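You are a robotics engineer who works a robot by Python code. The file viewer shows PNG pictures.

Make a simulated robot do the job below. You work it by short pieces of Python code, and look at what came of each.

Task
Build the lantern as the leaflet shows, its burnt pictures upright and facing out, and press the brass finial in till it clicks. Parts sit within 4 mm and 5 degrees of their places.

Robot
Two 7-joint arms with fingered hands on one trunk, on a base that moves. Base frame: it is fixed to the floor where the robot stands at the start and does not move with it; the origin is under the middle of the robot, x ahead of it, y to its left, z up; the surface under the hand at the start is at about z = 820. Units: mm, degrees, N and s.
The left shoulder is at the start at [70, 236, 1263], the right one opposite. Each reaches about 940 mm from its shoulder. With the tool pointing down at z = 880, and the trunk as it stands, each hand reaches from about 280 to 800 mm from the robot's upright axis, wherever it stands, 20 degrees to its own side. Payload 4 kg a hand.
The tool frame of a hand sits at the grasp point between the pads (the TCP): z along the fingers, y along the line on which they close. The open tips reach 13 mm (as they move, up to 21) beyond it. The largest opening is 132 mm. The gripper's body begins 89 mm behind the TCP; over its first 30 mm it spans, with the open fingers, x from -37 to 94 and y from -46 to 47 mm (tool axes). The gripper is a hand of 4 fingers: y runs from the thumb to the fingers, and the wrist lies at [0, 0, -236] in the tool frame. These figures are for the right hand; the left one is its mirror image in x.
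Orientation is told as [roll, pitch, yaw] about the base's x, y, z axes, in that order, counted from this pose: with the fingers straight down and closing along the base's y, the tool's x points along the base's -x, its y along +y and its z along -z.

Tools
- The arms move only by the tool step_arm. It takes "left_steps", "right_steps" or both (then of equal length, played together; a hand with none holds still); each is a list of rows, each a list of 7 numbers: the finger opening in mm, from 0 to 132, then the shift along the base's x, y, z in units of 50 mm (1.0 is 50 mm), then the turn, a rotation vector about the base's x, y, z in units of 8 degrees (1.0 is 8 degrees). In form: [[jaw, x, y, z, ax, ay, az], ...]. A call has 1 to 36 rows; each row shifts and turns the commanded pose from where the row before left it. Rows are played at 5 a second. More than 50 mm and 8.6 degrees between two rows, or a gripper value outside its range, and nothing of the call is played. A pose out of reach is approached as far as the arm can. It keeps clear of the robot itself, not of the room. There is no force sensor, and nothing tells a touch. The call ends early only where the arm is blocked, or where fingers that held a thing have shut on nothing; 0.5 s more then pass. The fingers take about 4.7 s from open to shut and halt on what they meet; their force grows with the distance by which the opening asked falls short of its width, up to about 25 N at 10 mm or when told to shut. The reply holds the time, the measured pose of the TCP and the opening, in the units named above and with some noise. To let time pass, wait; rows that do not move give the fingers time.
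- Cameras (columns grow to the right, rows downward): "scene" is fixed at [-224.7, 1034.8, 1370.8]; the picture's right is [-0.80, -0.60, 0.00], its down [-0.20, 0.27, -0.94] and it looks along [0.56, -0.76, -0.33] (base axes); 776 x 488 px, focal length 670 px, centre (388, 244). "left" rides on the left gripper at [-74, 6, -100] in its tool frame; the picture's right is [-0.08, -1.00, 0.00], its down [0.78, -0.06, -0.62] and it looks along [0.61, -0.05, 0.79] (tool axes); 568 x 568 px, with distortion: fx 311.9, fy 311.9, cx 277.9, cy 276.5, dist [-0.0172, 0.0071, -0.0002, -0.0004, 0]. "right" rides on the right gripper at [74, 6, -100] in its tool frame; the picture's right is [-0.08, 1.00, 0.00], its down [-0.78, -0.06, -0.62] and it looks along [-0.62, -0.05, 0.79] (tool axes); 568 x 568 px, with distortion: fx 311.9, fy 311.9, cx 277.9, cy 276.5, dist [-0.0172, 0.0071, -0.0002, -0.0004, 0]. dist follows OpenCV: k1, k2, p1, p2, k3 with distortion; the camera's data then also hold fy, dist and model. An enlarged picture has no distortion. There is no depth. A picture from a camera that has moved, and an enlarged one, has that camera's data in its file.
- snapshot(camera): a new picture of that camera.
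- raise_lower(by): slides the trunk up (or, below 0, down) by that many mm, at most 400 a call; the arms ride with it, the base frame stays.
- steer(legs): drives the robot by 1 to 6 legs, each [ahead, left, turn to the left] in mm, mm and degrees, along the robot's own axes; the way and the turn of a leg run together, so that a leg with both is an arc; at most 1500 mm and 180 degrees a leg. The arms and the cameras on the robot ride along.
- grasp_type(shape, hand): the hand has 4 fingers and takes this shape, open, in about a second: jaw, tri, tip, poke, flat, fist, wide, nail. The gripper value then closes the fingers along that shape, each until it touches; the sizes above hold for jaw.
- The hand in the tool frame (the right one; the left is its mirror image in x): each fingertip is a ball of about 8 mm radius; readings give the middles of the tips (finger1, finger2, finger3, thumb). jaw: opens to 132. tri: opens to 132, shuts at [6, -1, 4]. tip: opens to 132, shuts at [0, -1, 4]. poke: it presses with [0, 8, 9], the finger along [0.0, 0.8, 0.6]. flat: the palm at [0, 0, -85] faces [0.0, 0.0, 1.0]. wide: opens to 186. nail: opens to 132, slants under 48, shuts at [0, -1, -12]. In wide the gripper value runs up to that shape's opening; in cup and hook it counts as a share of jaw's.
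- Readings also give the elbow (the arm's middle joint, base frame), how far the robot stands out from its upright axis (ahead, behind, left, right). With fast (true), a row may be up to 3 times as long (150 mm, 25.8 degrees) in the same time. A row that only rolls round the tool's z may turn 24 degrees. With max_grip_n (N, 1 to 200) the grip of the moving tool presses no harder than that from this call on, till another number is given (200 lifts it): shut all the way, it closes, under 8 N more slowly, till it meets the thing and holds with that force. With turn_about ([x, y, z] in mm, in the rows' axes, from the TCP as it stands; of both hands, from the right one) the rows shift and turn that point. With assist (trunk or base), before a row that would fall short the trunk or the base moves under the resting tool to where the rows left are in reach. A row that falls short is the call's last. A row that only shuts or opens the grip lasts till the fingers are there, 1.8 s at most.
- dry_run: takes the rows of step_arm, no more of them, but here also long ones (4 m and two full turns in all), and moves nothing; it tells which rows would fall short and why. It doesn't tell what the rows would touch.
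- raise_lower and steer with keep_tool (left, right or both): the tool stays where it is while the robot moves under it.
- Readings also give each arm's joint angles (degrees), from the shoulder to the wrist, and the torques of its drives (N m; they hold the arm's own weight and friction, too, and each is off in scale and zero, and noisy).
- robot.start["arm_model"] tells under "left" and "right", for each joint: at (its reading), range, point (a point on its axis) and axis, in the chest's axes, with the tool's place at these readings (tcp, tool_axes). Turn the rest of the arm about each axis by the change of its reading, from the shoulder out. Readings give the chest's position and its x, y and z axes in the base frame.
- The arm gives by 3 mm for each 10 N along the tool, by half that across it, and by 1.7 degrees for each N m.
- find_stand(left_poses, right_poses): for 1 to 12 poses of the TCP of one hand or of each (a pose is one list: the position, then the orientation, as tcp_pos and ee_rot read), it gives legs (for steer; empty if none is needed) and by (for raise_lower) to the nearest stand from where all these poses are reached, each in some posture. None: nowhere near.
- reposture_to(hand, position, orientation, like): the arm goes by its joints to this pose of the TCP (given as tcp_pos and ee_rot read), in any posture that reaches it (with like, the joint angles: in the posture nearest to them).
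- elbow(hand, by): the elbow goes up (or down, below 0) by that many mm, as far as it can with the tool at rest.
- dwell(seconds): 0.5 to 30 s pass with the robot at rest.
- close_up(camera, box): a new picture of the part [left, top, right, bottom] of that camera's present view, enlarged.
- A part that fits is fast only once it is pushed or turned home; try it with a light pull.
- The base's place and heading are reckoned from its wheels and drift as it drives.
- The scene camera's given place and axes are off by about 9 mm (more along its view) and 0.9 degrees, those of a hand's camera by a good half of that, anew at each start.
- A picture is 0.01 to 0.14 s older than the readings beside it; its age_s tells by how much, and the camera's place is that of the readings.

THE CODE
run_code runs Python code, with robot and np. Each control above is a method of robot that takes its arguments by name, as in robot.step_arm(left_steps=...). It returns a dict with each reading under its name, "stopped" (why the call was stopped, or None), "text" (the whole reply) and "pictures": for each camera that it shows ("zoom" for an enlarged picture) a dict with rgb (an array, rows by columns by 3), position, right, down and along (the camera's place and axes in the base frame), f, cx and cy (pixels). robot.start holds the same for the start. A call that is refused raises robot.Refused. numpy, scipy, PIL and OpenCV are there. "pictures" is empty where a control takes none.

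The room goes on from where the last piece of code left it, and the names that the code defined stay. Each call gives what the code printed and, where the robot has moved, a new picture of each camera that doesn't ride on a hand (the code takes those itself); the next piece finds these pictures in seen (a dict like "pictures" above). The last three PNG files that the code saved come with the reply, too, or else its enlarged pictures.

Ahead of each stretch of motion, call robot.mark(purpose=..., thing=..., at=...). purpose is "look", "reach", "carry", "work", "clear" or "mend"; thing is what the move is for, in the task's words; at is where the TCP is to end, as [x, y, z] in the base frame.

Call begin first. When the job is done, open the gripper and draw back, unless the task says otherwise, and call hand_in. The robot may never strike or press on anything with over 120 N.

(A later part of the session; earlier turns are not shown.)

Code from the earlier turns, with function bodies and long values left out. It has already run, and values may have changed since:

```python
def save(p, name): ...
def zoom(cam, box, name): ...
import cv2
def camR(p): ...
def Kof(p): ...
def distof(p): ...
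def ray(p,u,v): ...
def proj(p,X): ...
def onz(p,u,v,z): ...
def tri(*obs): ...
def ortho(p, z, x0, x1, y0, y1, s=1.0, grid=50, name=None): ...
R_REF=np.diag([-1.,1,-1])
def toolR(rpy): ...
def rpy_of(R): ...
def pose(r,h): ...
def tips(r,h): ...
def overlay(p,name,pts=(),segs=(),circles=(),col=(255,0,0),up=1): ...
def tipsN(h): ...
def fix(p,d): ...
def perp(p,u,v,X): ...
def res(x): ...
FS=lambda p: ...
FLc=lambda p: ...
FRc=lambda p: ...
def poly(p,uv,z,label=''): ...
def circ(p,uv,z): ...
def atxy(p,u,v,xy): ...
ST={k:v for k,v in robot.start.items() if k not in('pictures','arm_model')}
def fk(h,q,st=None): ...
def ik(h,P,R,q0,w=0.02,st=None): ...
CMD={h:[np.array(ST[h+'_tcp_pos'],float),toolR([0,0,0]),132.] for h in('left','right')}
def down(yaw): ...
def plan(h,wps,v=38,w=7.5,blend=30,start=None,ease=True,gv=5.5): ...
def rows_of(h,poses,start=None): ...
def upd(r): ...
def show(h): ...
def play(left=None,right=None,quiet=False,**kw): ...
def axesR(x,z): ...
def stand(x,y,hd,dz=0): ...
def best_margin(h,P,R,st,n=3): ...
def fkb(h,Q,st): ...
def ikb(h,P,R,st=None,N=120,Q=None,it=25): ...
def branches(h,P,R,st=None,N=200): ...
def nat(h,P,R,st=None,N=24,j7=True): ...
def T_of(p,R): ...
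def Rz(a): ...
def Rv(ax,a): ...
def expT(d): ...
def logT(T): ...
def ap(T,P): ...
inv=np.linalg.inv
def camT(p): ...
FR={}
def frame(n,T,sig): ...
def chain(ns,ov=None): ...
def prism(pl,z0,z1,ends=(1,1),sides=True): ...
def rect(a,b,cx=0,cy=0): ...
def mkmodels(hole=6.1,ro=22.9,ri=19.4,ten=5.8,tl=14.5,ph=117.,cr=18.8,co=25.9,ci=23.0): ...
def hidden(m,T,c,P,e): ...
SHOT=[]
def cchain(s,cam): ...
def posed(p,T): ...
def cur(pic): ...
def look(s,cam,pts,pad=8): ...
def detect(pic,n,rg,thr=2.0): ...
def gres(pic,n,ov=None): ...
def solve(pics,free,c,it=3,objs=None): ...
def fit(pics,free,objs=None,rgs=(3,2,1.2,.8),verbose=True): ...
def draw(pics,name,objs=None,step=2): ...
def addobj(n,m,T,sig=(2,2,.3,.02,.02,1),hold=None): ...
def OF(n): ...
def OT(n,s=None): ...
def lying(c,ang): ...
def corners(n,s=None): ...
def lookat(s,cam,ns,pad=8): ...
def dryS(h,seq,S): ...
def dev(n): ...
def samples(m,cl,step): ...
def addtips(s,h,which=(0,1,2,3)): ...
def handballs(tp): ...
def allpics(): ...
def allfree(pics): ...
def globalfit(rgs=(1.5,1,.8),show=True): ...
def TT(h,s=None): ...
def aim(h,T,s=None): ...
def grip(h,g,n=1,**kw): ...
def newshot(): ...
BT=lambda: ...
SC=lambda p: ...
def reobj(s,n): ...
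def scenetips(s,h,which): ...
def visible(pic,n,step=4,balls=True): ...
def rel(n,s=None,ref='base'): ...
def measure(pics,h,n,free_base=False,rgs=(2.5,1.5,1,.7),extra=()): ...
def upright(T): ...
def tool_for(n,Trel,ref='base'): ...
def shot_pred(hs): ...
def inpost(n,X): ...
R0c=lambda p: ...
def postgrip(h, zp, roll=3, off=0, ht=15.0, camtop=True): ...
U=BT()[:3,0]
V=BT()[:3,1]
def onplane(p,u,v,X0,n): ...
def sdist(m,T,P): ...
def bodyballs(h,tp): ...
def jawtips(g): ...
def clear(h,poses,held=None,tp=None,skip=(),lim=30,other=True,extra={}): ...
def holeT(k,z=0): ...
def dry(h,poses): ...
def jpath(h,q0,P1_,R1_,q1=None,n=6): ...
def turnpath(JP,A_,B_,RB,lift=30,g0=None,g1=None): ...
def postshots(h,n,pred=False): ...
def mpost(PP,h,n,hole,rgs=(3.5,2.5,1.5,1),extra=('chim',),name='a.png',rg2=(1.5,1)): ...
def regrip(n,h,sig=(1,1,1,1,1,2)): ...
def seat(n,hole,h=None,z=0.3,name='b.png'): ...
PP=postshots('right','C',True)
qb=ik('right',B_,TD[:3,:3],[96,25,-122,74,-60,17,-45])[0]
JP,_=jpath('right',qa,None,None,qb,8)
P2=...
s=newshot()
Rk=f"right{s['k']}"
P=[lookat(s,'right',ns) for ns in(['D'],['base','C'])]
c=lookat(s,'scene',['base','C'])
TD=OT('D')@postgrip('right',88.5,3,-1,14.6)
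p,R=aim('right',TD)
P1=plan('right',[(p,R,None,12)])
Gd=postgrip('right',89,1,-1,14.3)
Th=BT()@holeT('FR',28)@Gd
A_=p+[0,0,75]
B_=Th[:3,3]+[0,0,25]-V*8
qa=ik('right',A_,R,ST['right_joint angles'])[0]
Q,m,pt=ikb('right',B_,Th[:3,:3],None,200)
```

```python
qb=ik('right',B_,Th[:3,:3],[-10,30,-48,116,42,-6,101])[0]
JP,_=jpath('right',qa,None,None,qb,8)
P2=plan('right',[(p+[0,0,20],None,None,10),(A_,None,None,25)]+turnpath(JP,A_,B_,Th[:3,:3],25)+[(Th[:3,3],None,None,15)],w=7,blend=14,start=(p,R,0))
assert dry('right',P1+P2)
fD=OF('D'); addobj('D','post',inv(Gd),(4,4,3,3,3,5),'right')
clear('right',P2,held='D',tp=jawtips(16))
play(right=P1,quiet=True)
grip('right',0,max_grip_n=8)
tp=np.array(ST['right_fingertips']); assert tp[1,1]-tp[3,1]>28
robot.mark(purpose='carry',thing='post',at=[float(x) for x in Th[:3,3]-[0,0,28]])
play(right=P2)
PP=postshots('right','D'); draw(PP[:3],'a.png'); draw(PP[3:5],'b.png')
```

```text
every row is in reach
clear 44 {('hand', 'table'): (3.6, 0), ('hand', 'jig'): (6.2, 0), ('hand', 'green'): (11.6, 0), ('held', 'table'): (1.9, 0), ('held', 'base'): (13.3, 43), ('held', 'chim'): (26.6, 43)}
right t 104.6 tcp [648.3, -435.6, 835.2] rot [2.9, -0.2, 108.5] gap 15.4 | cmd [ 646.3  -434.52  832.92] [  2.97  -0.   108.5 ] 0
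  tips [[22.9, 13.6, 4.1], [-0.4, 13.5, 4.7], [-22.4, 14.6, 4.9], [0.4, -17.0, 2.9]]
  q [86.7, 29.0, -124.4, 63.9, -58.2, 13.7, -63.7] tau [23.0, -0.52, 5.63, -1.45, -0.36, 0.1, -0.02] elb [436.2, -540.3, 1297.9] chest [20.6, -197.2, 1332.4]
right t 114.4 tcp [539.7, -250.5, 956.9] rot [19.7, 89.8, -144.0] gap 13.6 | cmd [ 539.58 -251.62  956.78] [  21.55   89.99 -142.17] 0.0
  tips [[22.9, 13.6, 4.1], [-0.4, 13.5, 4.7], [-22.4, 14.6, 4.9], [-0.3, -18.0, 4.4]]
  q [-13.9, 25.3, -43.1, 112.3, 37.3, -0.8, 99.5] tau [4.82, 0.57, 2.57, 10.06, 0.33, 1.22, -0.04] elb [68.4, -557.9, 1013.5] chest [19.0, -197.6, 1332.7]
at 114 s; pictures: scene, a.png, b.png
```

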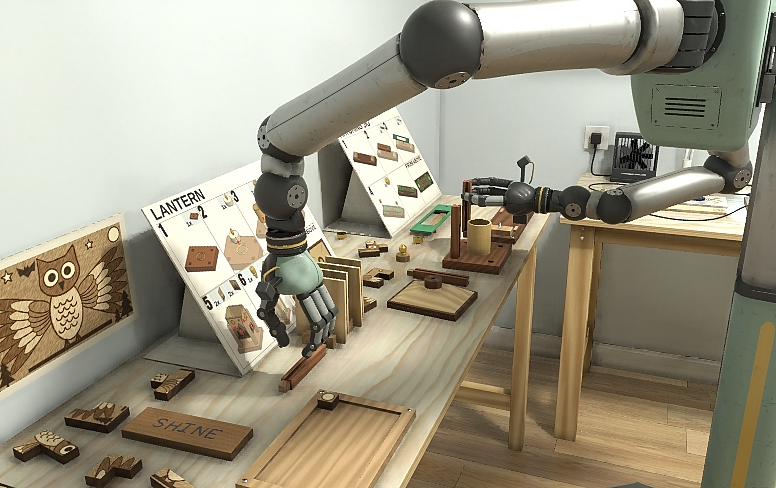

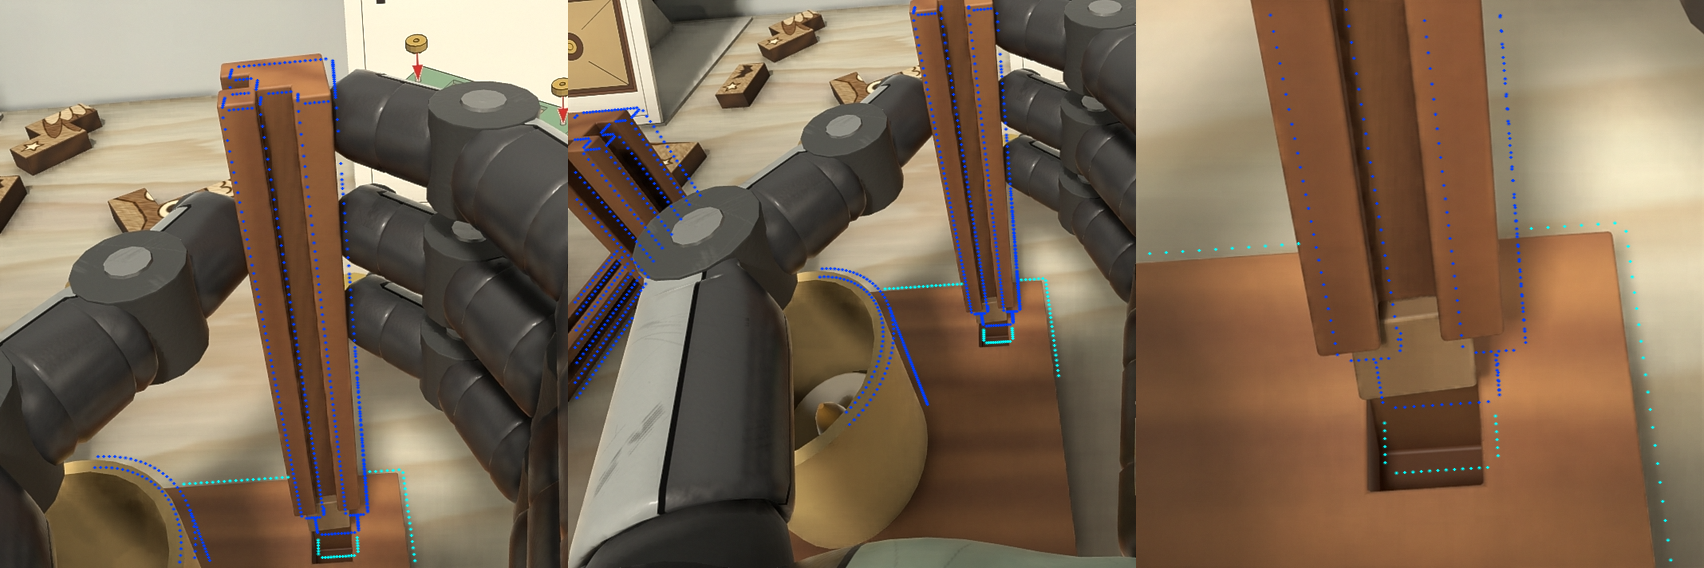

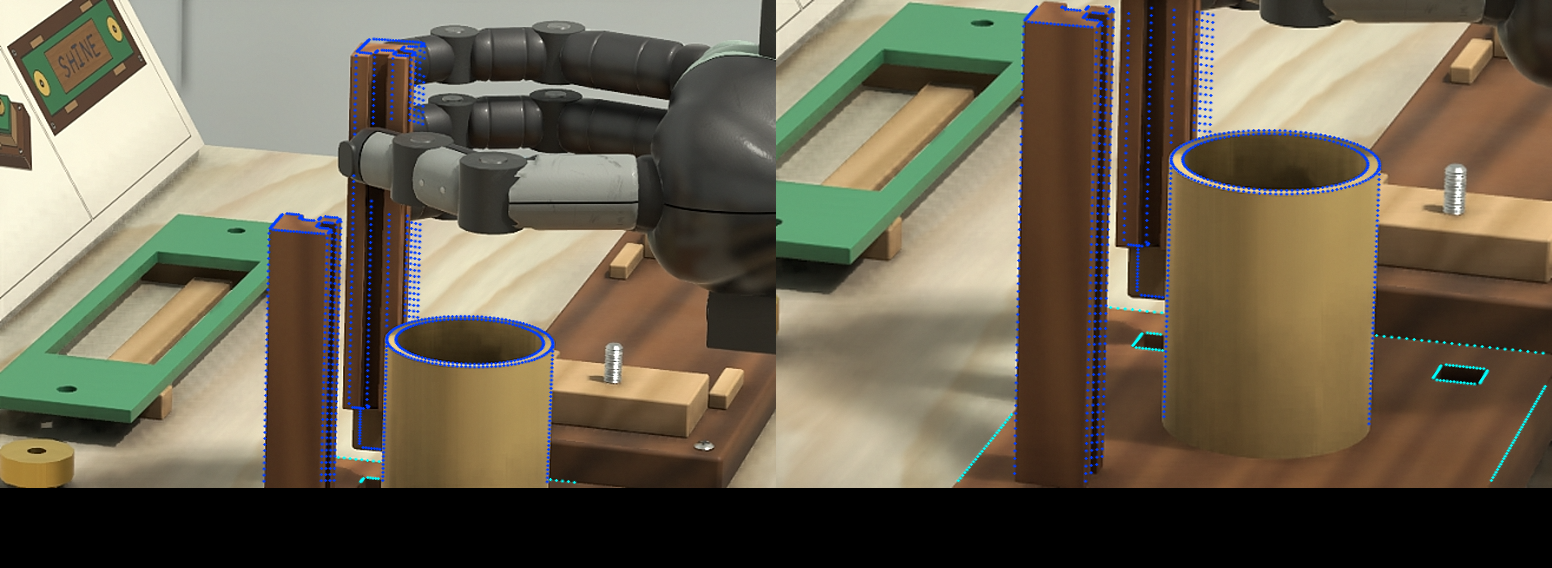

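```python
def coarse(pics,f,objs,sig,N=250,its=7,seed=0):
    data=[]
    for pic in pics:
        if not pic: continue
        for n in objs:
            if n not in pic['s']['obj']: continue
            P,uv,nr,sc=visible(pic,n,4)
            if len(P)<4: continue
            R=int(min(14*np.median(sc),140)); o=np.arange(-R,R+1.); tg=np.c_[nr[:,1],-nr[:,0]]; pr=0
            for a in(-2,0,2):
                M=(uv[:,None]+o[None,:,None]*nr[:,None]+a*tg[:,None]).astype(np.float32); pr=pr+cv2.remap(pic['im'],M[...,0],M[...,1],cv2.INTER_LINEAR,borderMode=cv2.BORDER_REPLICATE)/3
            g=np.linalg.norm(np.gradient(pr,axis=1),axis=2); pk=np.zeros_like(g); pk[:,1:-1]=((g[:,1:-1]>=g[:,:-2])&(g[:,1:-1]>g[:,2:]))*np.clip((g[:,1:-1]-1.2)/6,0,1)
            from scipy.ndimage import grey_dilation
            sg=max(.5*np.median(sc),1.2); kk=np.arange(-int(3*sg),int(3*sg)+1); S_=np.exp(grey_dilation(np.log(pk+1e-4),structure=(-.5*(kk/sg)**2)[None]))
            data.append((pic,n,P,uv,nr,S_,R))
    T0=FR[f]['T'].copy(); sig=np.array(sig,float); g_=np.random.default_rng(seed)
    def score(d):
        ov=(f,T0@expT(d)); t=0
        for pic,n,P,uv,nr,S_,R in data:
            X=ap(inv(chain(pic['cc'],ov))@chain(pic['s']['obj'][n][1],ov),P); p=pic['p']; e=((X[:,:2]/X[:,2:]*p['f']+[p['cx'],p['cy']]-uv)*nr).sum(1)
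            t+=S_[np.arange(len(P)),np.clip(np.round(e+R).astype(int),0,2*R)].sum()
        return t-1.0*((d/sig)**2).sum()
    D=np.vstack([np.zeros(6),g_.normal(size=(4*N,6))*sig]); S=np.array([score(d) for d in D])
    for i in range(its):
        o=np.argsort(-S)[:12]; D2=D[o][g_.integers(0,12,N)]+g_.normal(size=(N,6))*sig*.4*.7**i
        D=np.vstack([D[o],D2]); S=np.r_[S[o],[score(d) for d in D2]]
    FR[f]['T']=T0@expT(D[S.argmax()]); return round(S.max()/max(sum(len(d[2]) for d in data),1),2)
H=PP[:3]; Rk=f"right{SHOT[-1]['k']}"
print(coarse(H,Rk,['base','C','chim'],(2,2,2,.2,.2,.2)),coarse(PP,OF('D'),['D'],(2,2,1.5,1,1,3)))
E=mpost(PP,'right','D','FR',rgs=(1,),extra=('C',),rg2=(1,)); draw(PP[:2],'b.png')
```

```text
0.76 0.83
 fit [('r', {'base': (35, 0.08), 'D': (187, 0.06)}), ('r', {'base': (38, 0.13), 'D': (148, 0.06)}), ('r', {'base': (32, 0.13), 'D': (73, 0.06)}), ('s', {'base': (12, 0.11), 'D': (193, 0.19)}), ('s', {'base': (80, 0.12), 'D': (100, 0.13)}), ('s', {'base': (190, 0.15), 'D': (19, 0.28)})]
 tool dev [-1.76  2.    2.34 -0.1  -0.08  0.09] grip [-0.62 -2.68  0.81 -0.61  0.19  4.69]
 shoulder [-2.22  0.06 28.16 -0.4  -0.14  4.48] tip [-2.18 -0.04 13.46]
at 114 s; pictures: a.png, b.png
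```

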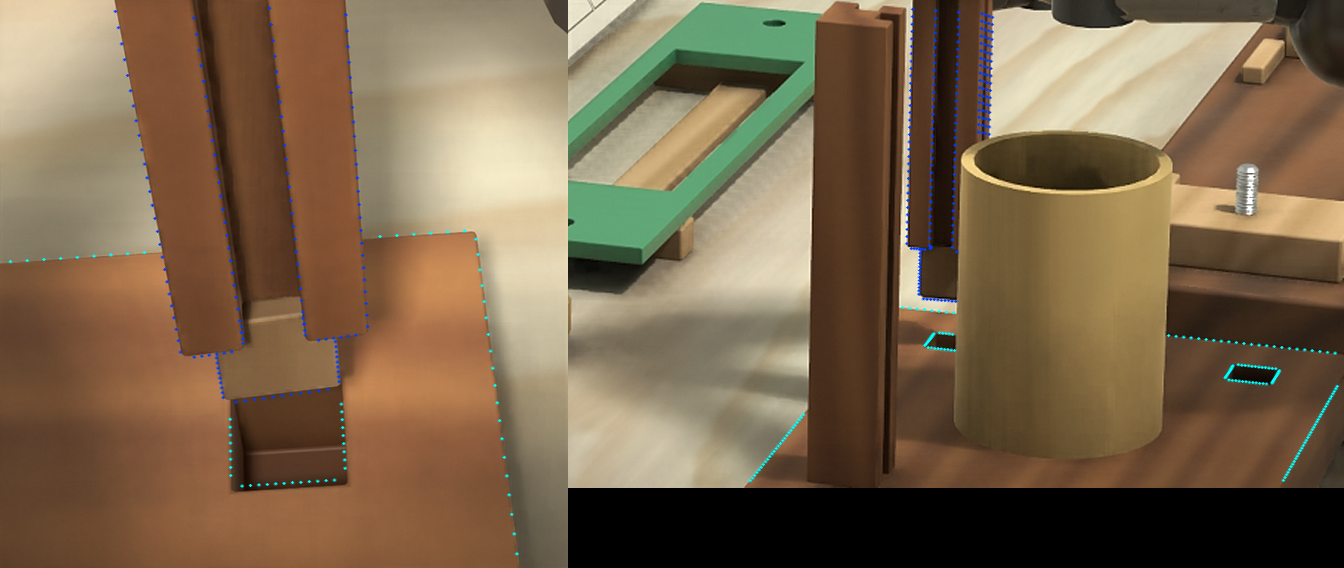

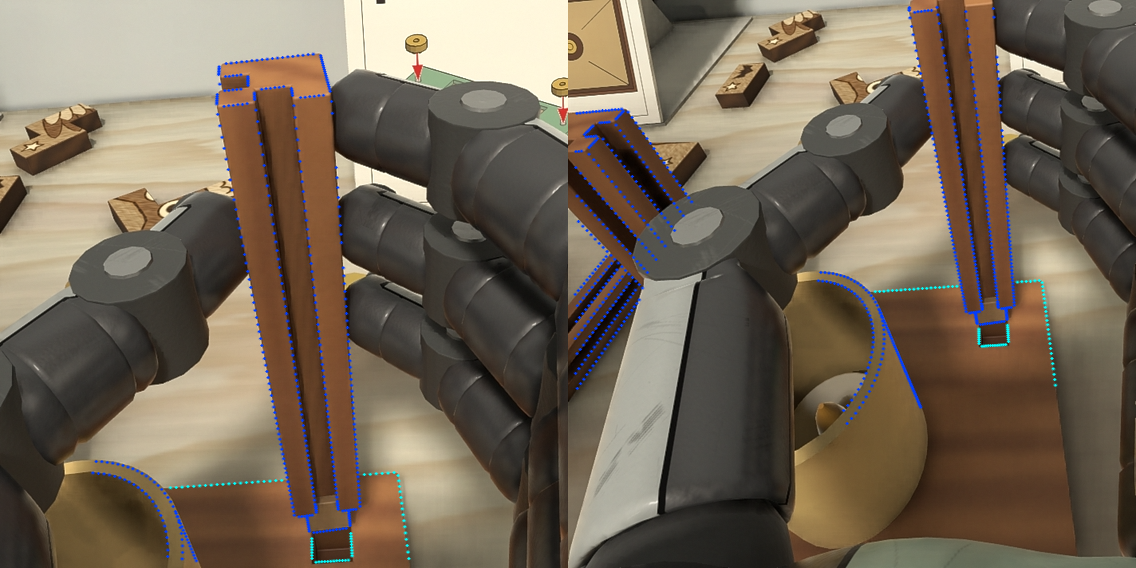

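```python
mkmodels(ph=116,ten=5.95,tl=14.7,hole=6.25)
p,R=aim('right',tool_for('D',holeT('FR',16.7)))
play(right=plan('right',[(p,R,None,5)]),quiet=True)
regrip('D','right'); PP=postshots('right','D',True); E=mpost(PP,'right','D','FR',rgs=(1.5,1),extra=('C',))
```

```text
fit [('r', {'base': (27, 0.04), 'D': (186, 0.06)}), ('r', {'base': (30, 0.06), 'D': (182, 0.07)}), ('r', {'base': (25, 0.12), 'D': (75, 0.07)}), ('s', {'base': (53, 0.15), 'D': (166, 0.14)}), ('s', {'base': (123, 0.19), 'D': (72, 0.14)}), ('s', {'base': (180, 0.14), 'D': (20, 0.16)})]
 tool dev [-1.61  2.55  1.22 -0.06 -0.07  0.08] grip [ 0.03  0.04 -0.11 -0.   -0.09 -0.23]
 shoulder [ 0.22  0.18 16.73 -0.01 -0.   -0.03] tip [0.22 0.18 2.03]
at 116 s; pictures: scene, a.png
```

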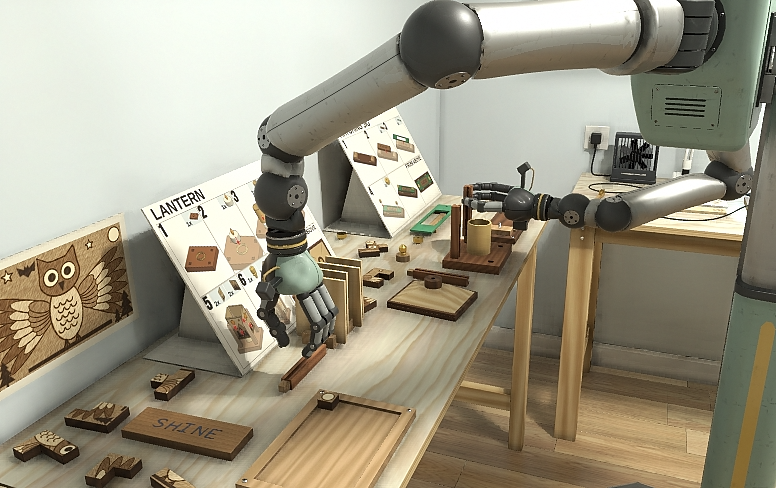

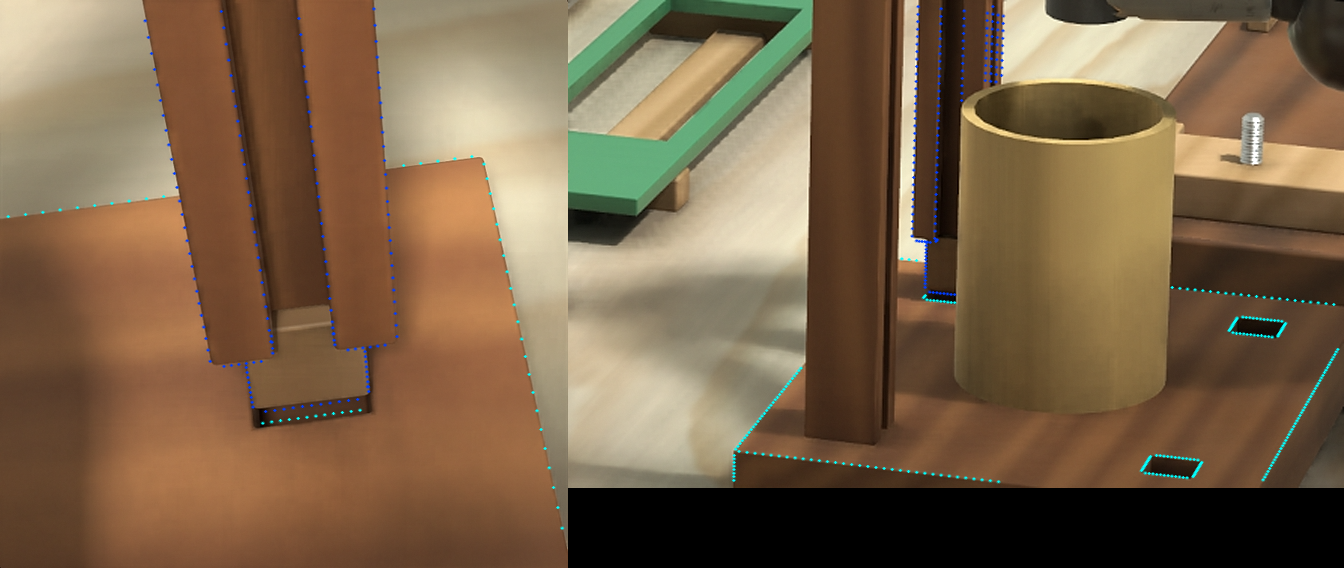

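```python
p,R=aim('right',tool_for('D',holeT('FR',15.5)))
robot.mark(purpose='work',thing='post',at=[float(x) for x in p-[0,0,15.5]])
play(right=[(p-[0,0,z],R,0) for z in(0,1.5,3.5,6,9,12,14.5,16.7)])
PP=postshots('right','D',True)
fit([q for q in PP if q['cam']=='right'],[f"right{SHOT[-1]['k']}"],objs=['base','C'],rgs=(2,1.5,1),verbose=False)
seat('D','FR','right'); draw([PP[0],PP[3]],'b.png',objs=['D']); print(ap(inv(BT()),TT('right')[:3,3]))
```

```text
right t 117.5 tcp [538.6, -251.7, 929.0] rot [90.3, 89.6, -77.9] gap 13.6 | cmd [ 536.86 -251.09  927.39] [110.9   89.56 -57.28] 0
  tips [[22.9, 13.6, 4.1], [-0.4, 13.5, 4.7], [-22.4, 14.6, 4.9], [-0.3, -18.0, 4.4]]
  q [-14.6, 20.2, -43.4, 106.3, 40.9, 3.7, 97.9] tau [5.23, -0.3, 1.51, 9.44, 0.43, 1.08, -0.03] elb [58.8, -531.9, 1005.4] chest [18.9, -197.6, 1332.7]
D [ 0.41  0.15 -0.47 -0.23  0.2  -0.26]
[ 33.21 -54.7   87.94]
at 118 s; pictures: scene, b.png
```

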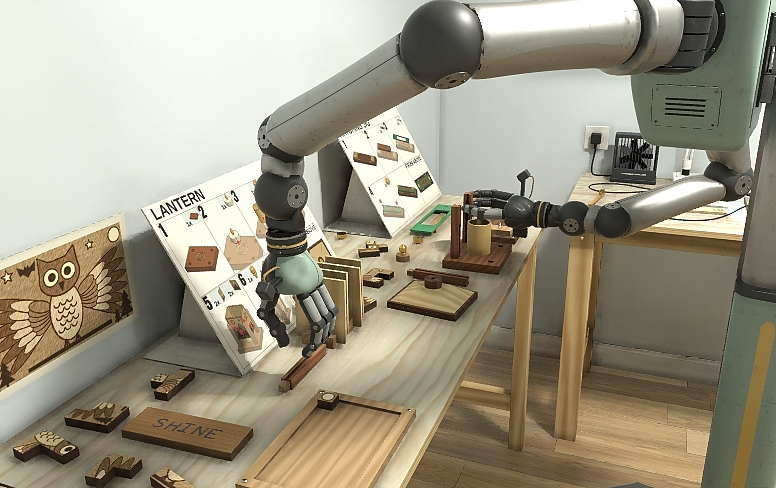

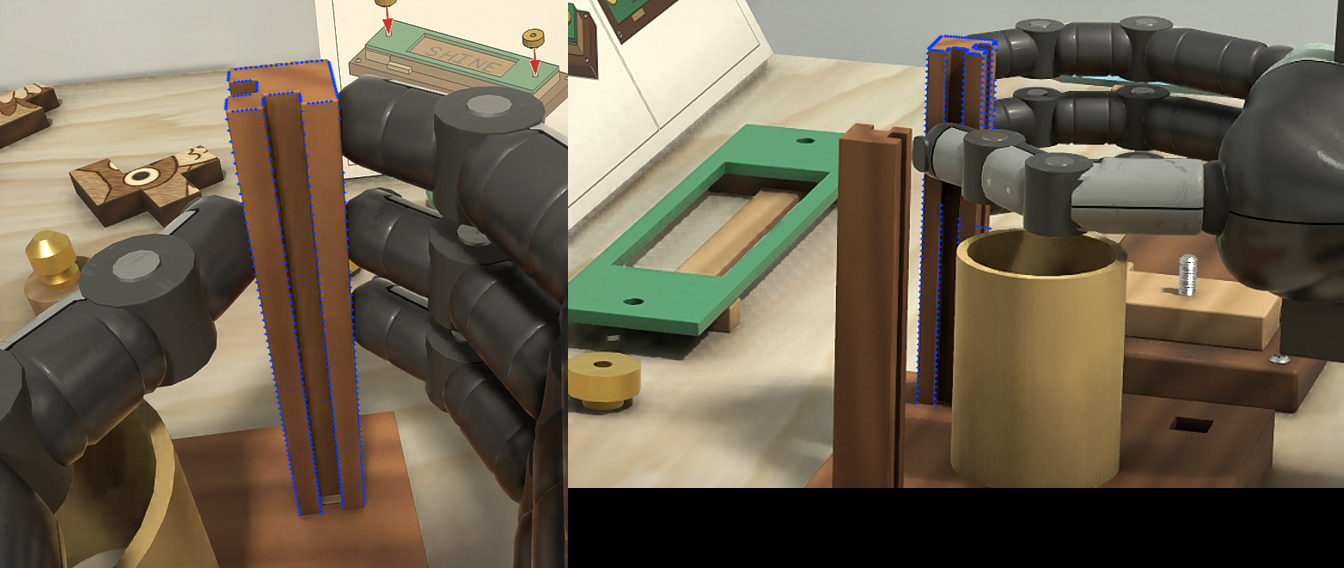

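```python
s=SHOT[-1]; Lk=f"left{s['k']}"
P=[lookat(s,'left',['A'])]; fit(P,[Lk],objs=['A'],rgs=(4,3,2,1)); print(dev(Lk))
Ga=postgrip('left',42,0,-1,14.6,camtop=False); TA=OT('A')@Ga; pa,Ra=aim('left',TA); print(logT(inv(TT('left'))@TA))
THO=T_of([420,-110,930],BT()[:3,:3]@Rz(90))
TLh=THO@Ga; print(TLh)
PA1=plan('left',[(pa,Ra,None,12)]); clear('left',PA1,skip=['A'])
A_=pa+[-25,0,110]; B_=TLh[:3,3]
qa=ik('left',A_,Ra,ST['left_joint angles'])[0]; print(qa)
Q,m,pt=ikb('left',B_,TLh[:3,:3],None,200)
for q,mm,e in sorted(zip(Q.round().tolist(),m.round(),pt[:,3].round()),key=lambda a:a[0][0])[::5]:
    if mm>10: print(q,mm,e)
p,R=CMD['right'][:2]; Ar=p-U*40+[0,0,45]; Br=THO[:3,3]+[0,0,165]-V*10
qa_r=ik('right',Ar,R,ST['right_joint angles'])[0]; m,qb_r,_=nat('right',Br,down(107.1),None,100); print(qa_r,qb_r,m)
JPr,_=jpath('right',qa_r,None,None,qb_r,8)
PR=plan('right',[(p-U*22+[0,0,12],None,33,12),(Ar,None,None,20)]+turnpath(JPr,Ar,Br,down(107.1),25),w=7.5,blend=14,start=(p,R,33))
clear('right',PR); dry('right',PR)
```

```text
left 29 {'A': (184, 0.12)}
[ 2.62  0.11  0.27 -0.01 -0.04 -0.16]
[-0.64 -2.84 47.77  3.08 -0.03  0.24]
[[   0.     -0.95    0.3   417.39]
 [   0.     -0.3    -0.95 -104.94]
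 [   1.      0.      0.    972.  ]
 [   0.      0.      0.      1.  ]]
clear 6 {('hand', 'table'): (-1.5, 5)}
[ 103.05   71.16 -122.4    84.88  -70.43    5.7   -65.84]
[-2.0, 44.0, -27.0, 106.0, -39.0, 32.0, -67.0] 38.0 [  55.  277. 1072.]
[1.0, 48.0, -34.0, 107.0, -31.0, 33.0, -64.0] 37.0 [  65.  294. 1089.]
[4.0, 52.0, -41.0, 107.0, -24.0, 34.0, -61.0] 37.0 [  76.  307. 1103.]
[11.0, 56.0, -52.0, 108.0, -14.0, 35.0, -57.0] 36.0 [  94.  323. 1124.]
[32.0, 61.0, -83.0, 108.0, 7.0, 36.0, -48.0] 36.0 [ 141.  341. 1167.]
[35.0, 61.0, -87.0, 108.0, 9.0, 35.0, -47.0] 36.0 [ 145.  342. 1170.]
[56.0, 58.0, -117.0, 107.0, 28.0, 34.0, -38.0] 30.0 [ 196.  340. 1203.]
[-20.21  24.01 -44.34 117.84  43.15   1.15  93.2 ] [ 125.57    3.49 -114.28  110.87  -56.9    25.77    6.06] 26.49326725164238
clear 39 {('hand', 'D'): (6.5, 0), ('hand', 'chim'): (7.9, 0), ('hand', 'jig'): (26.8, 15)}
every row is in reach
at 118 s; pictures: scene, 345_zoom.png
```

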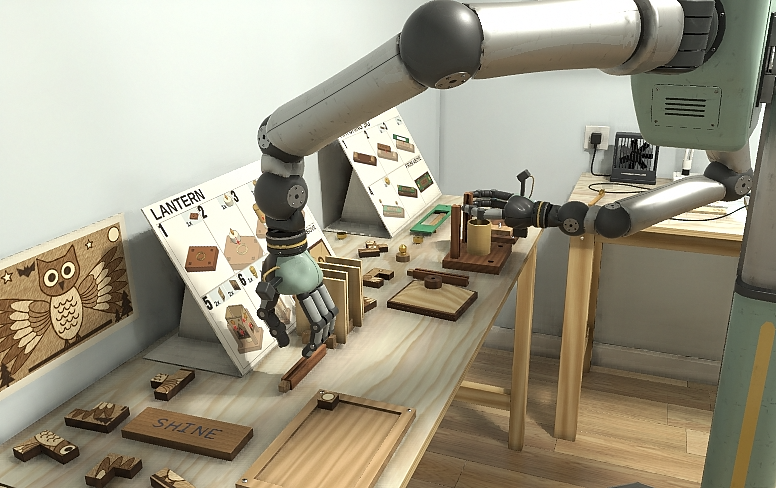

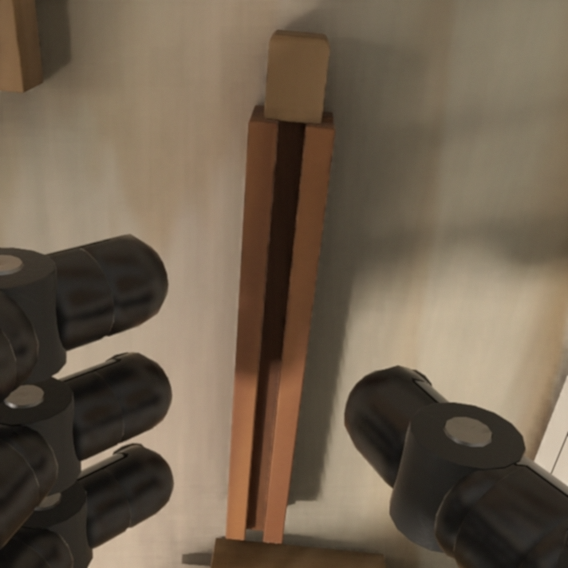

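```python
robot.mark(purpose='clear',thing='post',at=[float(x) for x in Br])
grip('right',33,quiet=True)
play(right=PR,quiet=True)
r=robot.grasp_type(shape='tip',hand='right'); upd(r); CMD['right'][2]=132.; show('right')
addobj('D','post',BT()@holeT('FR',-.4),(.5,.5,1,1,1,1.5))
s=newshot(); Lk=f"left{s['k']}"
P=[lookat(s,'left',['A'])]; fit(P,[Lk],objs=['A'],rgs=(4,3,2,1))
TA=OT('A')@postgrip('left',42,3,-1,14.6,camtop=False); pa,Ra=aim('left',TA); print(logT(inv(TT('left'))@TA))
robot.mark(purpose='reach',thing='post',at=[float(x) for x in TA[:3,3]])
PA1=plan('left',[(pa,Ra,None,12)])
play(left=PA1,right=[(CMD['right'][0],CMD['right'][1],g) for g in np.linspace(126,100,len(PA1))],quiet=True)
play(left=[(pa,Ra,0)],right=[(CMD['right'][0],CMD['right'][1],40)],max_grip_n=8)
Ga=postgrip('left',42,5.5,-1,14.3,camtop=False); TLh=THO@Ga
addobj('A','post',inv(Ga),(4,4,3,3,3,5),'left'); s=newshot()
A_=pa+[-30,0,110]; B_=TLh[:3,3]-[0,2,3]
qa=ik('left',A_,Ra,ST['left_joint angles'])[0]; qb=ik('left',B_,TLh[:3,:3],[20,58,-65,108,-4,35,-53])[0]
JP,_=jpath('left',qa,None,None,qb,8)
PA2=plan('left',[(pa+[0,0,20],None,None,10),(A_,None,None,25)]+turnpath(JP,A_,B_,TLh[:3,:3],40),w=7,blend=20,v=34)
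clear('left',PA2,held='A',lim=45); dry('left',PA2)
a=look(s,'left',tips(ST,'left'),25); c=look(s,'scene',tips(ST,'right'),35); draw([a,c],'a.png',objs=['A'])
```

```text
right t 129.8 tcp [423.0, -119.4, 1095.2] rot [0.1, 0.0, 107.1] gap 131.0 | cmd [ 422.97 -119.55 1095.  ] [  0.    0.  107.1] 132.0
  tips [[22.9, 93.9, -6.0], [0.0, 71.5, 6.4], [-23.6, 95.1, -6.1], [-0.4, -73.2, 5.3]]
  q [133.9, 0.0, -122.2, 113.0, -44.3, 29.2, 11.0] tau [17.34, 5.0, 6.27, -3.83, 0.08, -0.02, -0.04] elb [367.1, -373.6, 1564.5] chest [19.9, -195.8, 1332.6]
  left 30 {'A': (184, 0.13)}
[-0.64 -2.69 47.75  0.08 -0.05  0.23]
left t 133.7 tcp [458.3, 393.1, 835.0] rot [2.8, 0.1, 106.9] gap 13.3 | cmd [458.42 390.41 831.92] [  2.92  -0.04 106.42] 0
  tips [[-22.8, 12.5, 6.0], [-0.4, 13.4, 5.0], [23.1, 14.2, 4.1], [0.5, -18.4, 4.4]]
  q [86.9, 58.7, -124.4, 67.7, -57.0, 12.8, -66.4] tau [17.51, 0.33, 3.51, -3.15, -0.5, -0.1, 0.16] elb [233.8, 345.6, 1304.8] chest [19.8, -196.2, 1332.6]
right t 133.7 tcp [422.9, -119.6, 1095.2] rot [0.1, 0.0, 107.1] gap 40.0 | cmd [ 422.97 -119.55 1095.  ] [  0.    0.  107.1] 40
  tips [[23.1, 102.3, -12.3], [0.6, 26.4, 5.4], [-23.0, 99.2, -8.9], [-0.1, -29.7, 2.8]]
  q [133.9, 0.0, -122.2, 113.0, -44.3, 29.2, 11.0] tau [17.04, 5.29, 6.0, -3.98, 0.04, 0.04, -0.04] elb [367.1, -373.6, 1564.5] chest [19.8, -196.2, 1332.6]
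clear 23 {('hand', 'table'): (1.7, 0), ('held', 'P4'): (13.2, 7), ('held', 'rack'): (24.7, 0), ('held', 'table'): (0.8, 0), ('held', 'P3'): (36.8, 8), ('hand', 'P4'): (30.8, 9), ('hand', 'P3'): (43.5, 10), ('hand', 'roof'): (29.7, 22), ('held', 'otherhand'): (37.2, 22)}
every row is in reach
at 134 s; pictures: scene, a.png
```

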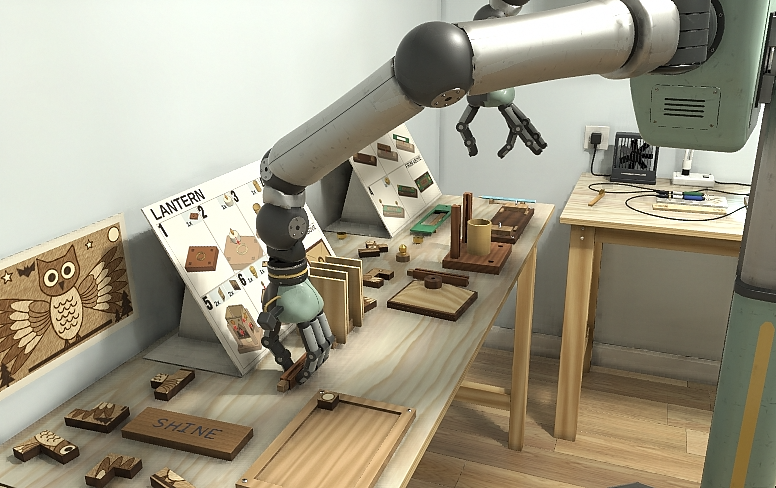

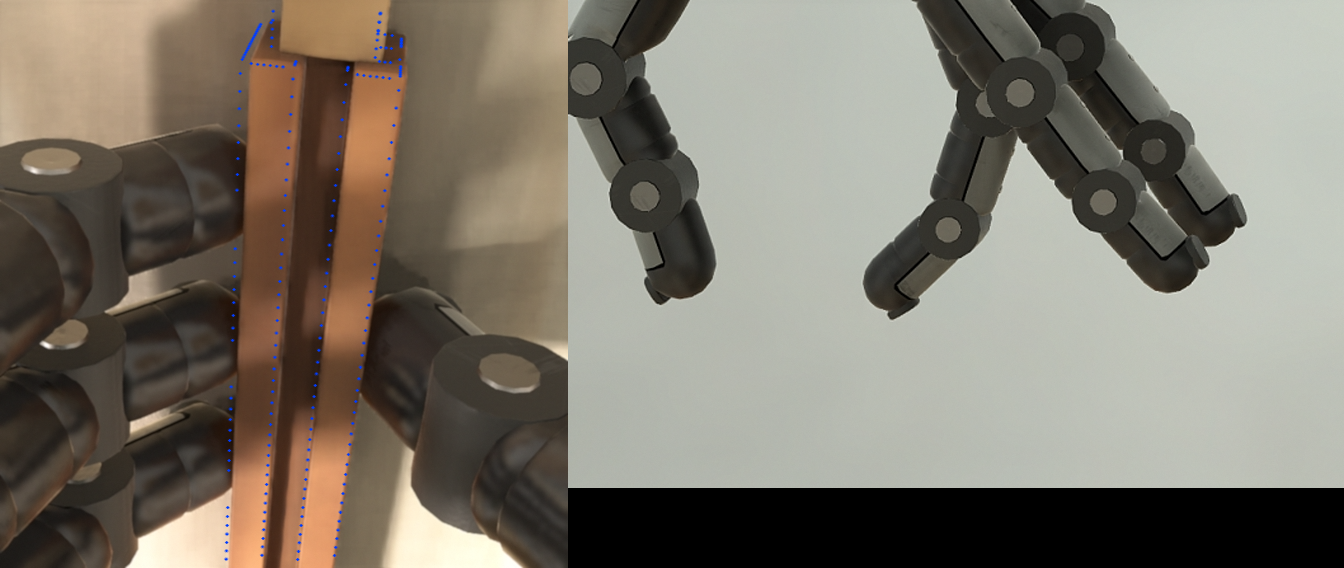

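```python
s['pics']=[]
A_=pa+[-50,5,120]
PA2=plan('left',[(pa+[0,0,20],None,None,10),(A_,None,None,25)]+turnpath(JP,A_,B_,TLh[:3,:3],35),w=7,blend=20,v=32)
clear('left',PA2,held='A',lim=45); assert dry('left',PA2)
robot.mark(purpose='carry',thing='post',at=[float(x) for x in B_])
play(left=PA2)
s=newshot(); Lk=f"left{s['k']}"; Rk=f"right{s['k']}"
PL=[lookat(s,'left',['A']),lookat(s,'left',['C','D'])]; PRr=[lookat(s,'right',['A'],15),lookat(s,'right',['roof']),lookat(s,'right',['B']),lookat(s,'right',['base'])]; PS=[look(s,'scene',np.vstack([corners('A'),tips(ST,'right')[[1,3]]]),12)]
draw(PL+PS,'a.png'); draw(PRr[:3],'b.png')
```

```text
clear 25 {('hand', 'table'): (1.7, 0), ('held', 'P4'): (31.6, 0), ('held', 'rack'): (24.7, 0), ('held', 'table'): (0.8, 0), ('hand', 'P4'): (41.8, 11), ('hand', 'roof'): (29.7, 24), ('held', 'otherhand'): (37.2, 24)}
every row is in reach
left t 139.7 tcp [416.2, -103.3, 969.5] rot [93.9, 89.9, -164.0] gap 14.2 | cmd [ 417.45 -107.14  969.  ] [ 116.05   89.99 -142.17] 0.0
  tips [[-22.8, 12.8, 5.0], [-0.4, 13.4, 5.0], [23.0, 13.4, 5.3], [0.5, -18.4, 4.4]]
  q [55.8, 57.9, -113.6, 104.6, 22.7, 39.3, -38.7] tau [14.08, 4.5, 4.89, 2.48, 1.55, 0.63, 0.19] elb [200.0, 336.1, 1204.2] chest [19.6, -195.4, 1333.2]
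at 140 s; pictures: scene, a.png, b.png
```

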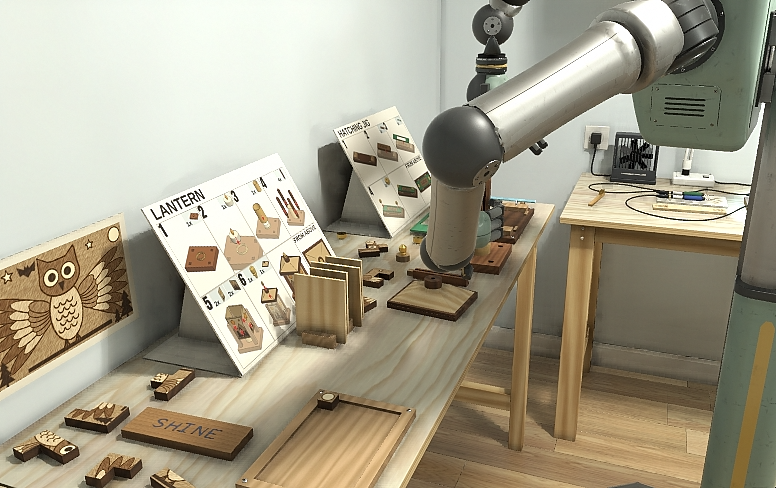

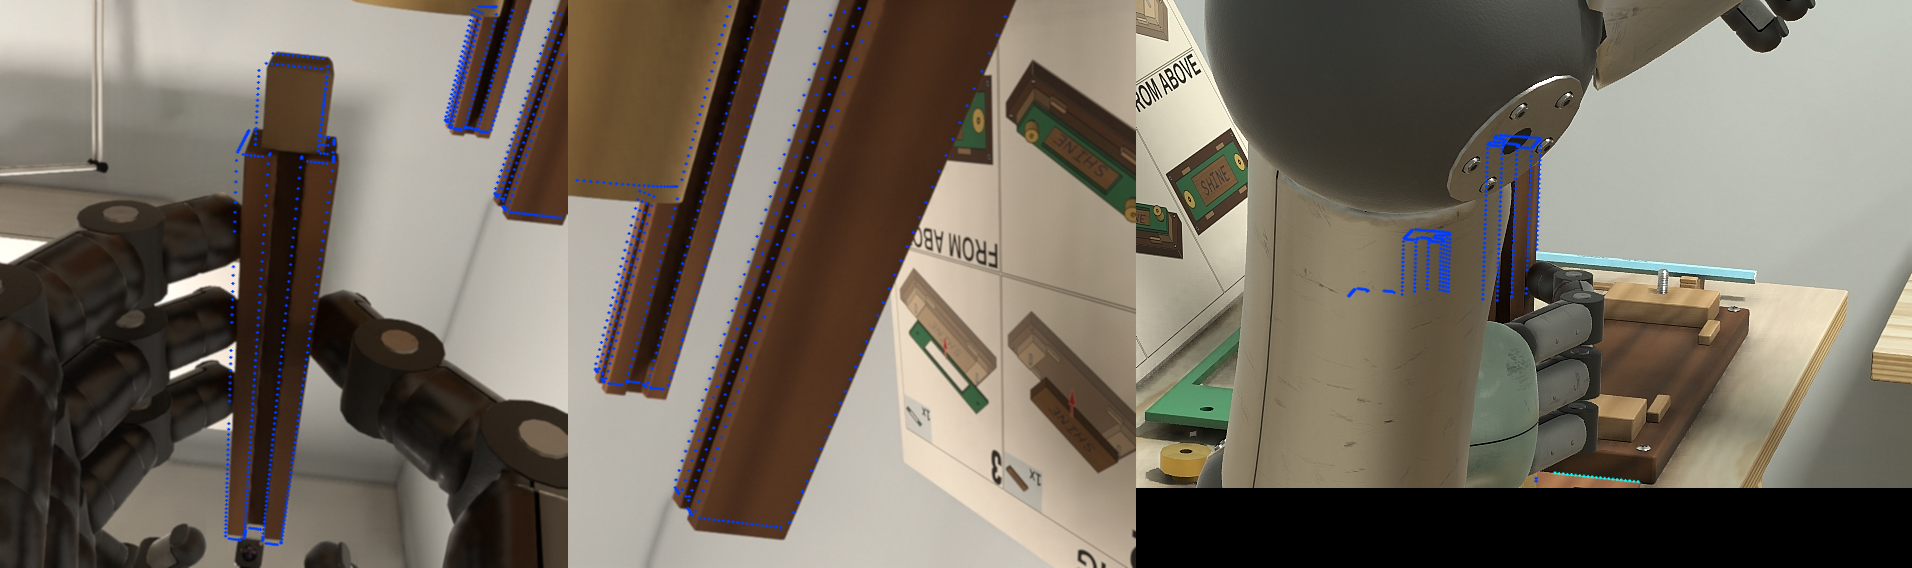

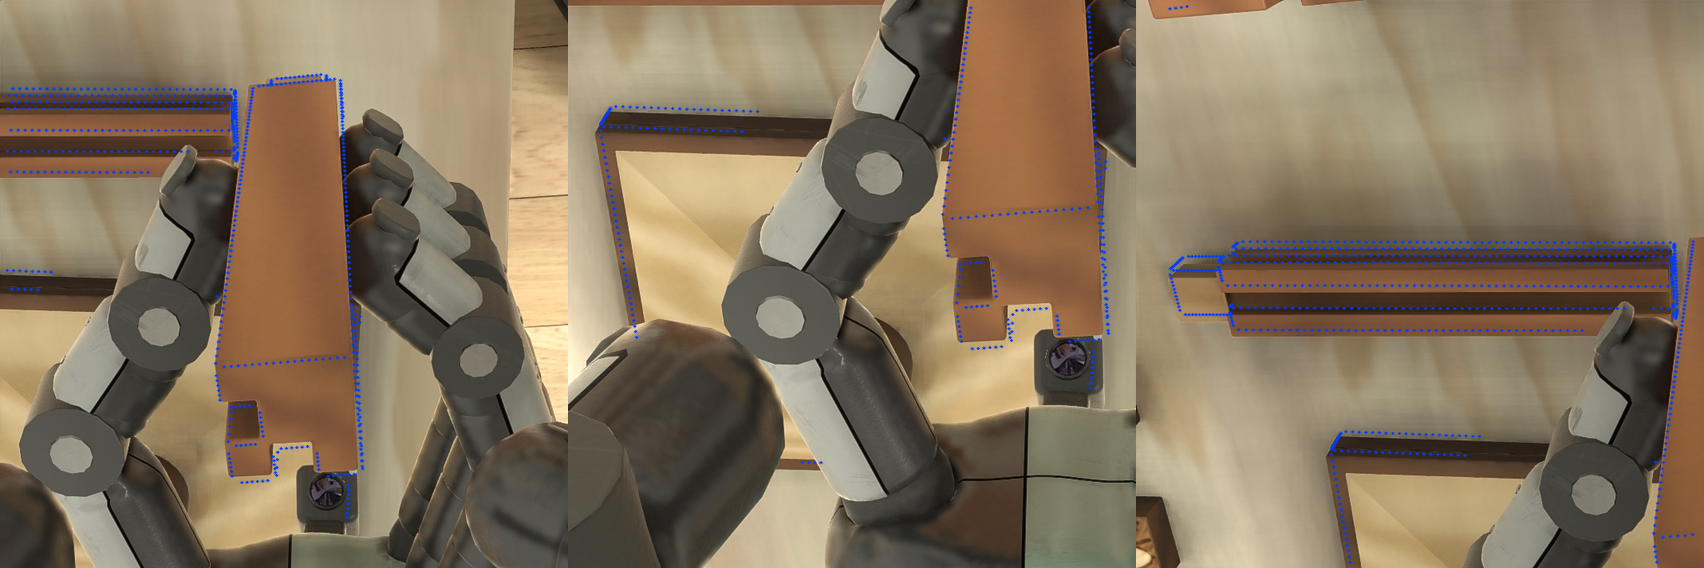

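```python
PS[0]['bad']=True
def hofit(PL,PRr,n,marks):
    s=SHOT[-1]; Lk=f"left{s['k']}"; Rk=f"right{s['k']}"
    print(coarse(PRr,Rk,marks,(2,2,2,.2,.2,.2)),coarse(PL[:1],OF(n),[n],(2,2,1.5,1,1,3)),coarse(PL[1:]+PRr[:1],Lk,['C','D',n],(2,2,2,.2,.2,.2)))
    fit(PL+PRr,[Lk,Rk,OF(n)],objs=[n,'C','D']+marks,rgs=(1.5,1,.7),verbose=False); print(dev(Lk),dev(Rk),dev(OF(n)))
hofit(PL,PRr,'A',['B','roof','base'])
draw([PL[0],PRr[0]],'a.png')
def topgrip(yaw,zp=106,roll=3.5):
    R=Rz(yaw)@R_REF@Rv([1,0,0],-roll); return T_of(np.array([0,0,zp])-R@[0,-1.5,4],R)
Gt=topgrip(0); Tg=OT('A')@Gt; print(logT(inv(TT('right'))@Tg)); print(logT(inv(THO)@OT('A')))
```

```text
0.82 0.85 0.86
[-2.42  1.08 -0.85  0.   -0.1  -0.06] [ 1.52  1.43  0.08  0.03 -0.02  0.13] [-2.08 -0.95  0.4  -0.48  0.05 -1.69]
[-12.2   -0.2   57.55  -3.21  -0.1    1.3 ]
[ 1.38 -0.67 -1.59 -0.23 -0.04 -1.43]
at 140 s; pictures: a.png
```

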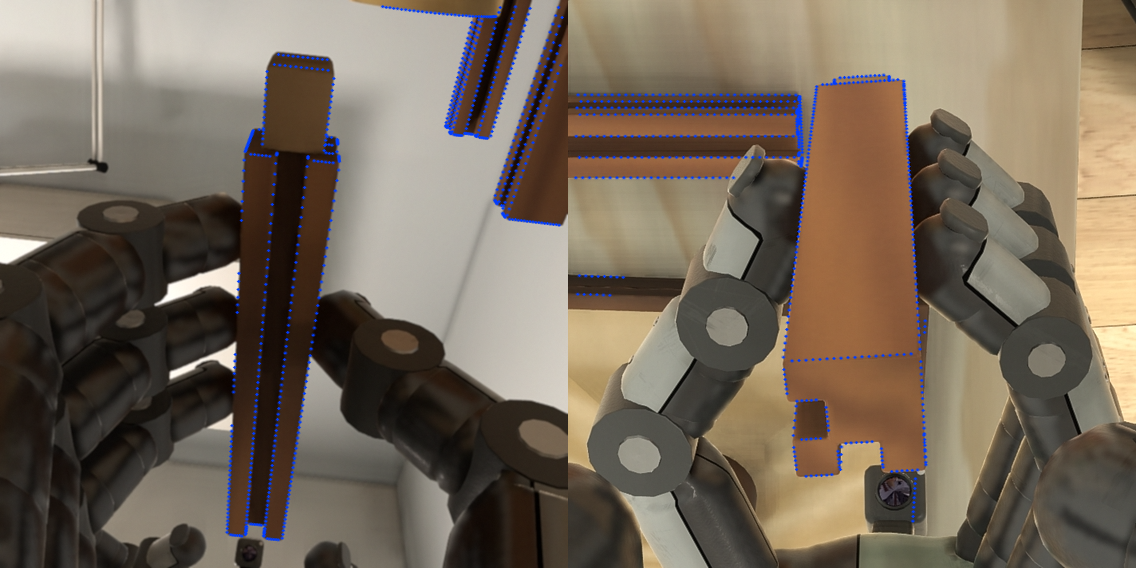

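```python
p,R=aim('right',Tg)
robot.mark(purpose='reach',thing='post',at=[float(x) for x in Tg[:3,3]])
play(right=plan('right',[(p+[0,0,35],R,36,16),(p,R,30,12)],blend=10))
regrip('A','left'); s=shot_pred(['left','right']); Lk=f"left{s['k']}"; Rk=f"right{s['k']}"
PL=[lookat(s,'left',['A']),lookat(s,'left',['C','D'])]; PRr=[lookat(s,'right',['A'],15),lookat(s,'right',['roof']),lookat(s,'right',['B']),lookat(s,'right',['base'])]
hofit(PL,PRr,'A',['B','roof','base']); print(logT(inv(TT('right'))@OT('A')@Gt))
e=look(s,'left',tips(ST,'right')[[1,3]],15)
draw([e,PRr[0]],'a.png',objs=['A'])
```

```text
right t 141.6 tcp [421.2, -107.8, 1037.9] rot [3.3, 0.0, 105.7] gap 30.2 | cmd [ 419.51 -107.88 1037.44] [  3.21  -0.06 105.8 ] 30.0
  tips [[23.2, 100.8, -9.4], [-0.4, 21.4, 5.2], [-23.3, 101.6, -11.4], [-0.5, -25.5, 4.2]]
  q [126.2, -4.7, -125.6, 108.2, -42.5, 26.6, 11.5] tau [18.61, 4.78, 6.21, -3.71, -0.02, 0.11, -0.1] elb [390.6, -343.2, 1520.1] chest [19.8, -195.4, 1333.2]
0.84 0.88 0.85
[-2.91  0.96 -0.94  0.04 -0.04 -0.08] [ 2.09 -0.6  -0.12  0.07 -0.01  0.15] [-1.34  0.07  0.27  0.02  0.73 -0.08]
[-0.47  0.77  0.96 -0.17  0.78  0.08]
at 142 s; pictures: scene, a.png
```

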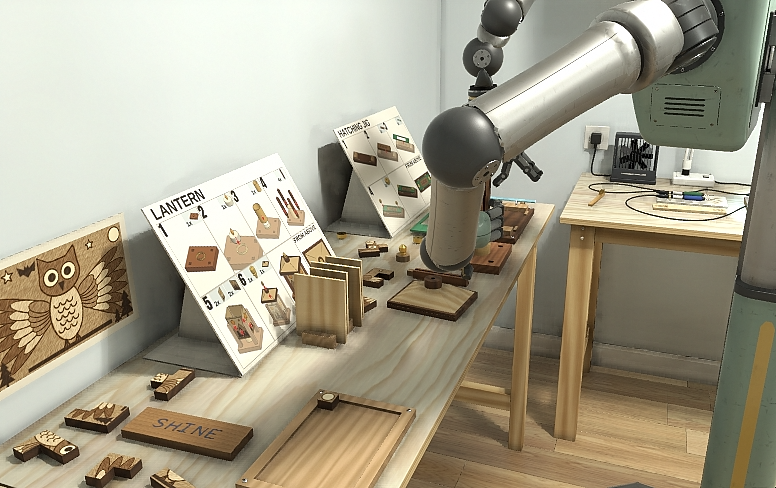

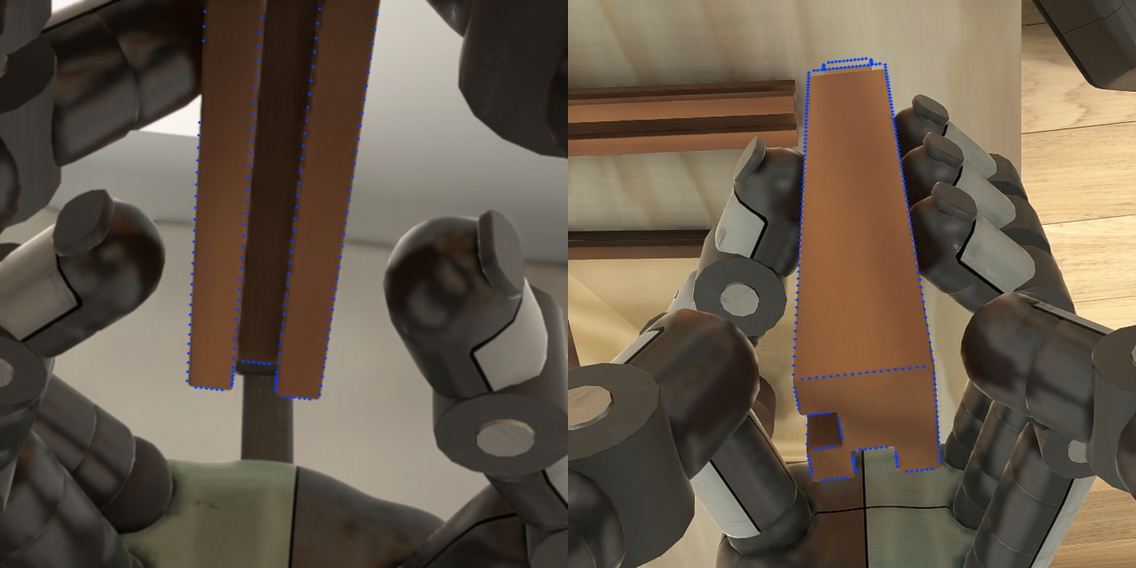

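```python
for nm,o1,o2 in(('finger',(115,255),(444,343)),('thumb',(442,277),(135,364))):
    X,e_=tri((cur(e),*o1),(cur(PRr[0]),*o2)); print(nm,inpost('A',X),e_,ap(inv(TT('right')),X))
```

```text
finger [ -3.31  20.94 109.22] [0.04916198044688057, 0.04916198044681779] [ 2.84 20.37  2.92]
thumb [ -1.82 -23.84 104.72] [0.23294479156095524, 0.23294479156099218] [  1.43 -24.6    4.83]
at 142 s; pictures: none, as the robot has not moved
```

```python
p,R=aim('right',OT('A')@T_of([1.2,0,0],np.eye(3))@Gt)
play(right=[(p,R,28)],quiet=True)
grip('right',0,max_grip_n=8)
tp=np.array(ST['right_fingertips']); assert 27<tp[1,1]-tp[3,1]<37
regrip('A','left'); s=shot_pred(['left','right'])
e=look(s,'left',tips(ST,'right')[[1,3]],15); a=lookat(s,'right',['A'],15); draw([e,a],'a.png',objs=['A']); s['pics']=[]
```

```text
right t 143.7 tcp [418.9, -106.2, 1037.2] rot [3.6, 0.7, 105.8] gap 14.7 | cmd [ 418.26 -106.49 1036.51] [  3.38   0.72 105.76] 0
  tips [[22.9, 93.7, -5.5], [0.0, 13.5, 5.4], [-22.7, 92.3, -4.0], [0.2, -17.2, 3.0]]
  q [126.0, -5.5, -125.5, 107.6, -42.9, 27.2, 11.7] tau [18.54, 4.83, 6.18, -3.55, 0.13, 0.07, -0.04] elb [390.9, -339.5, 1521.7] chest [19.8, -195.2, 1333.2]
at 144 s; pictures: scene, a.png
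```

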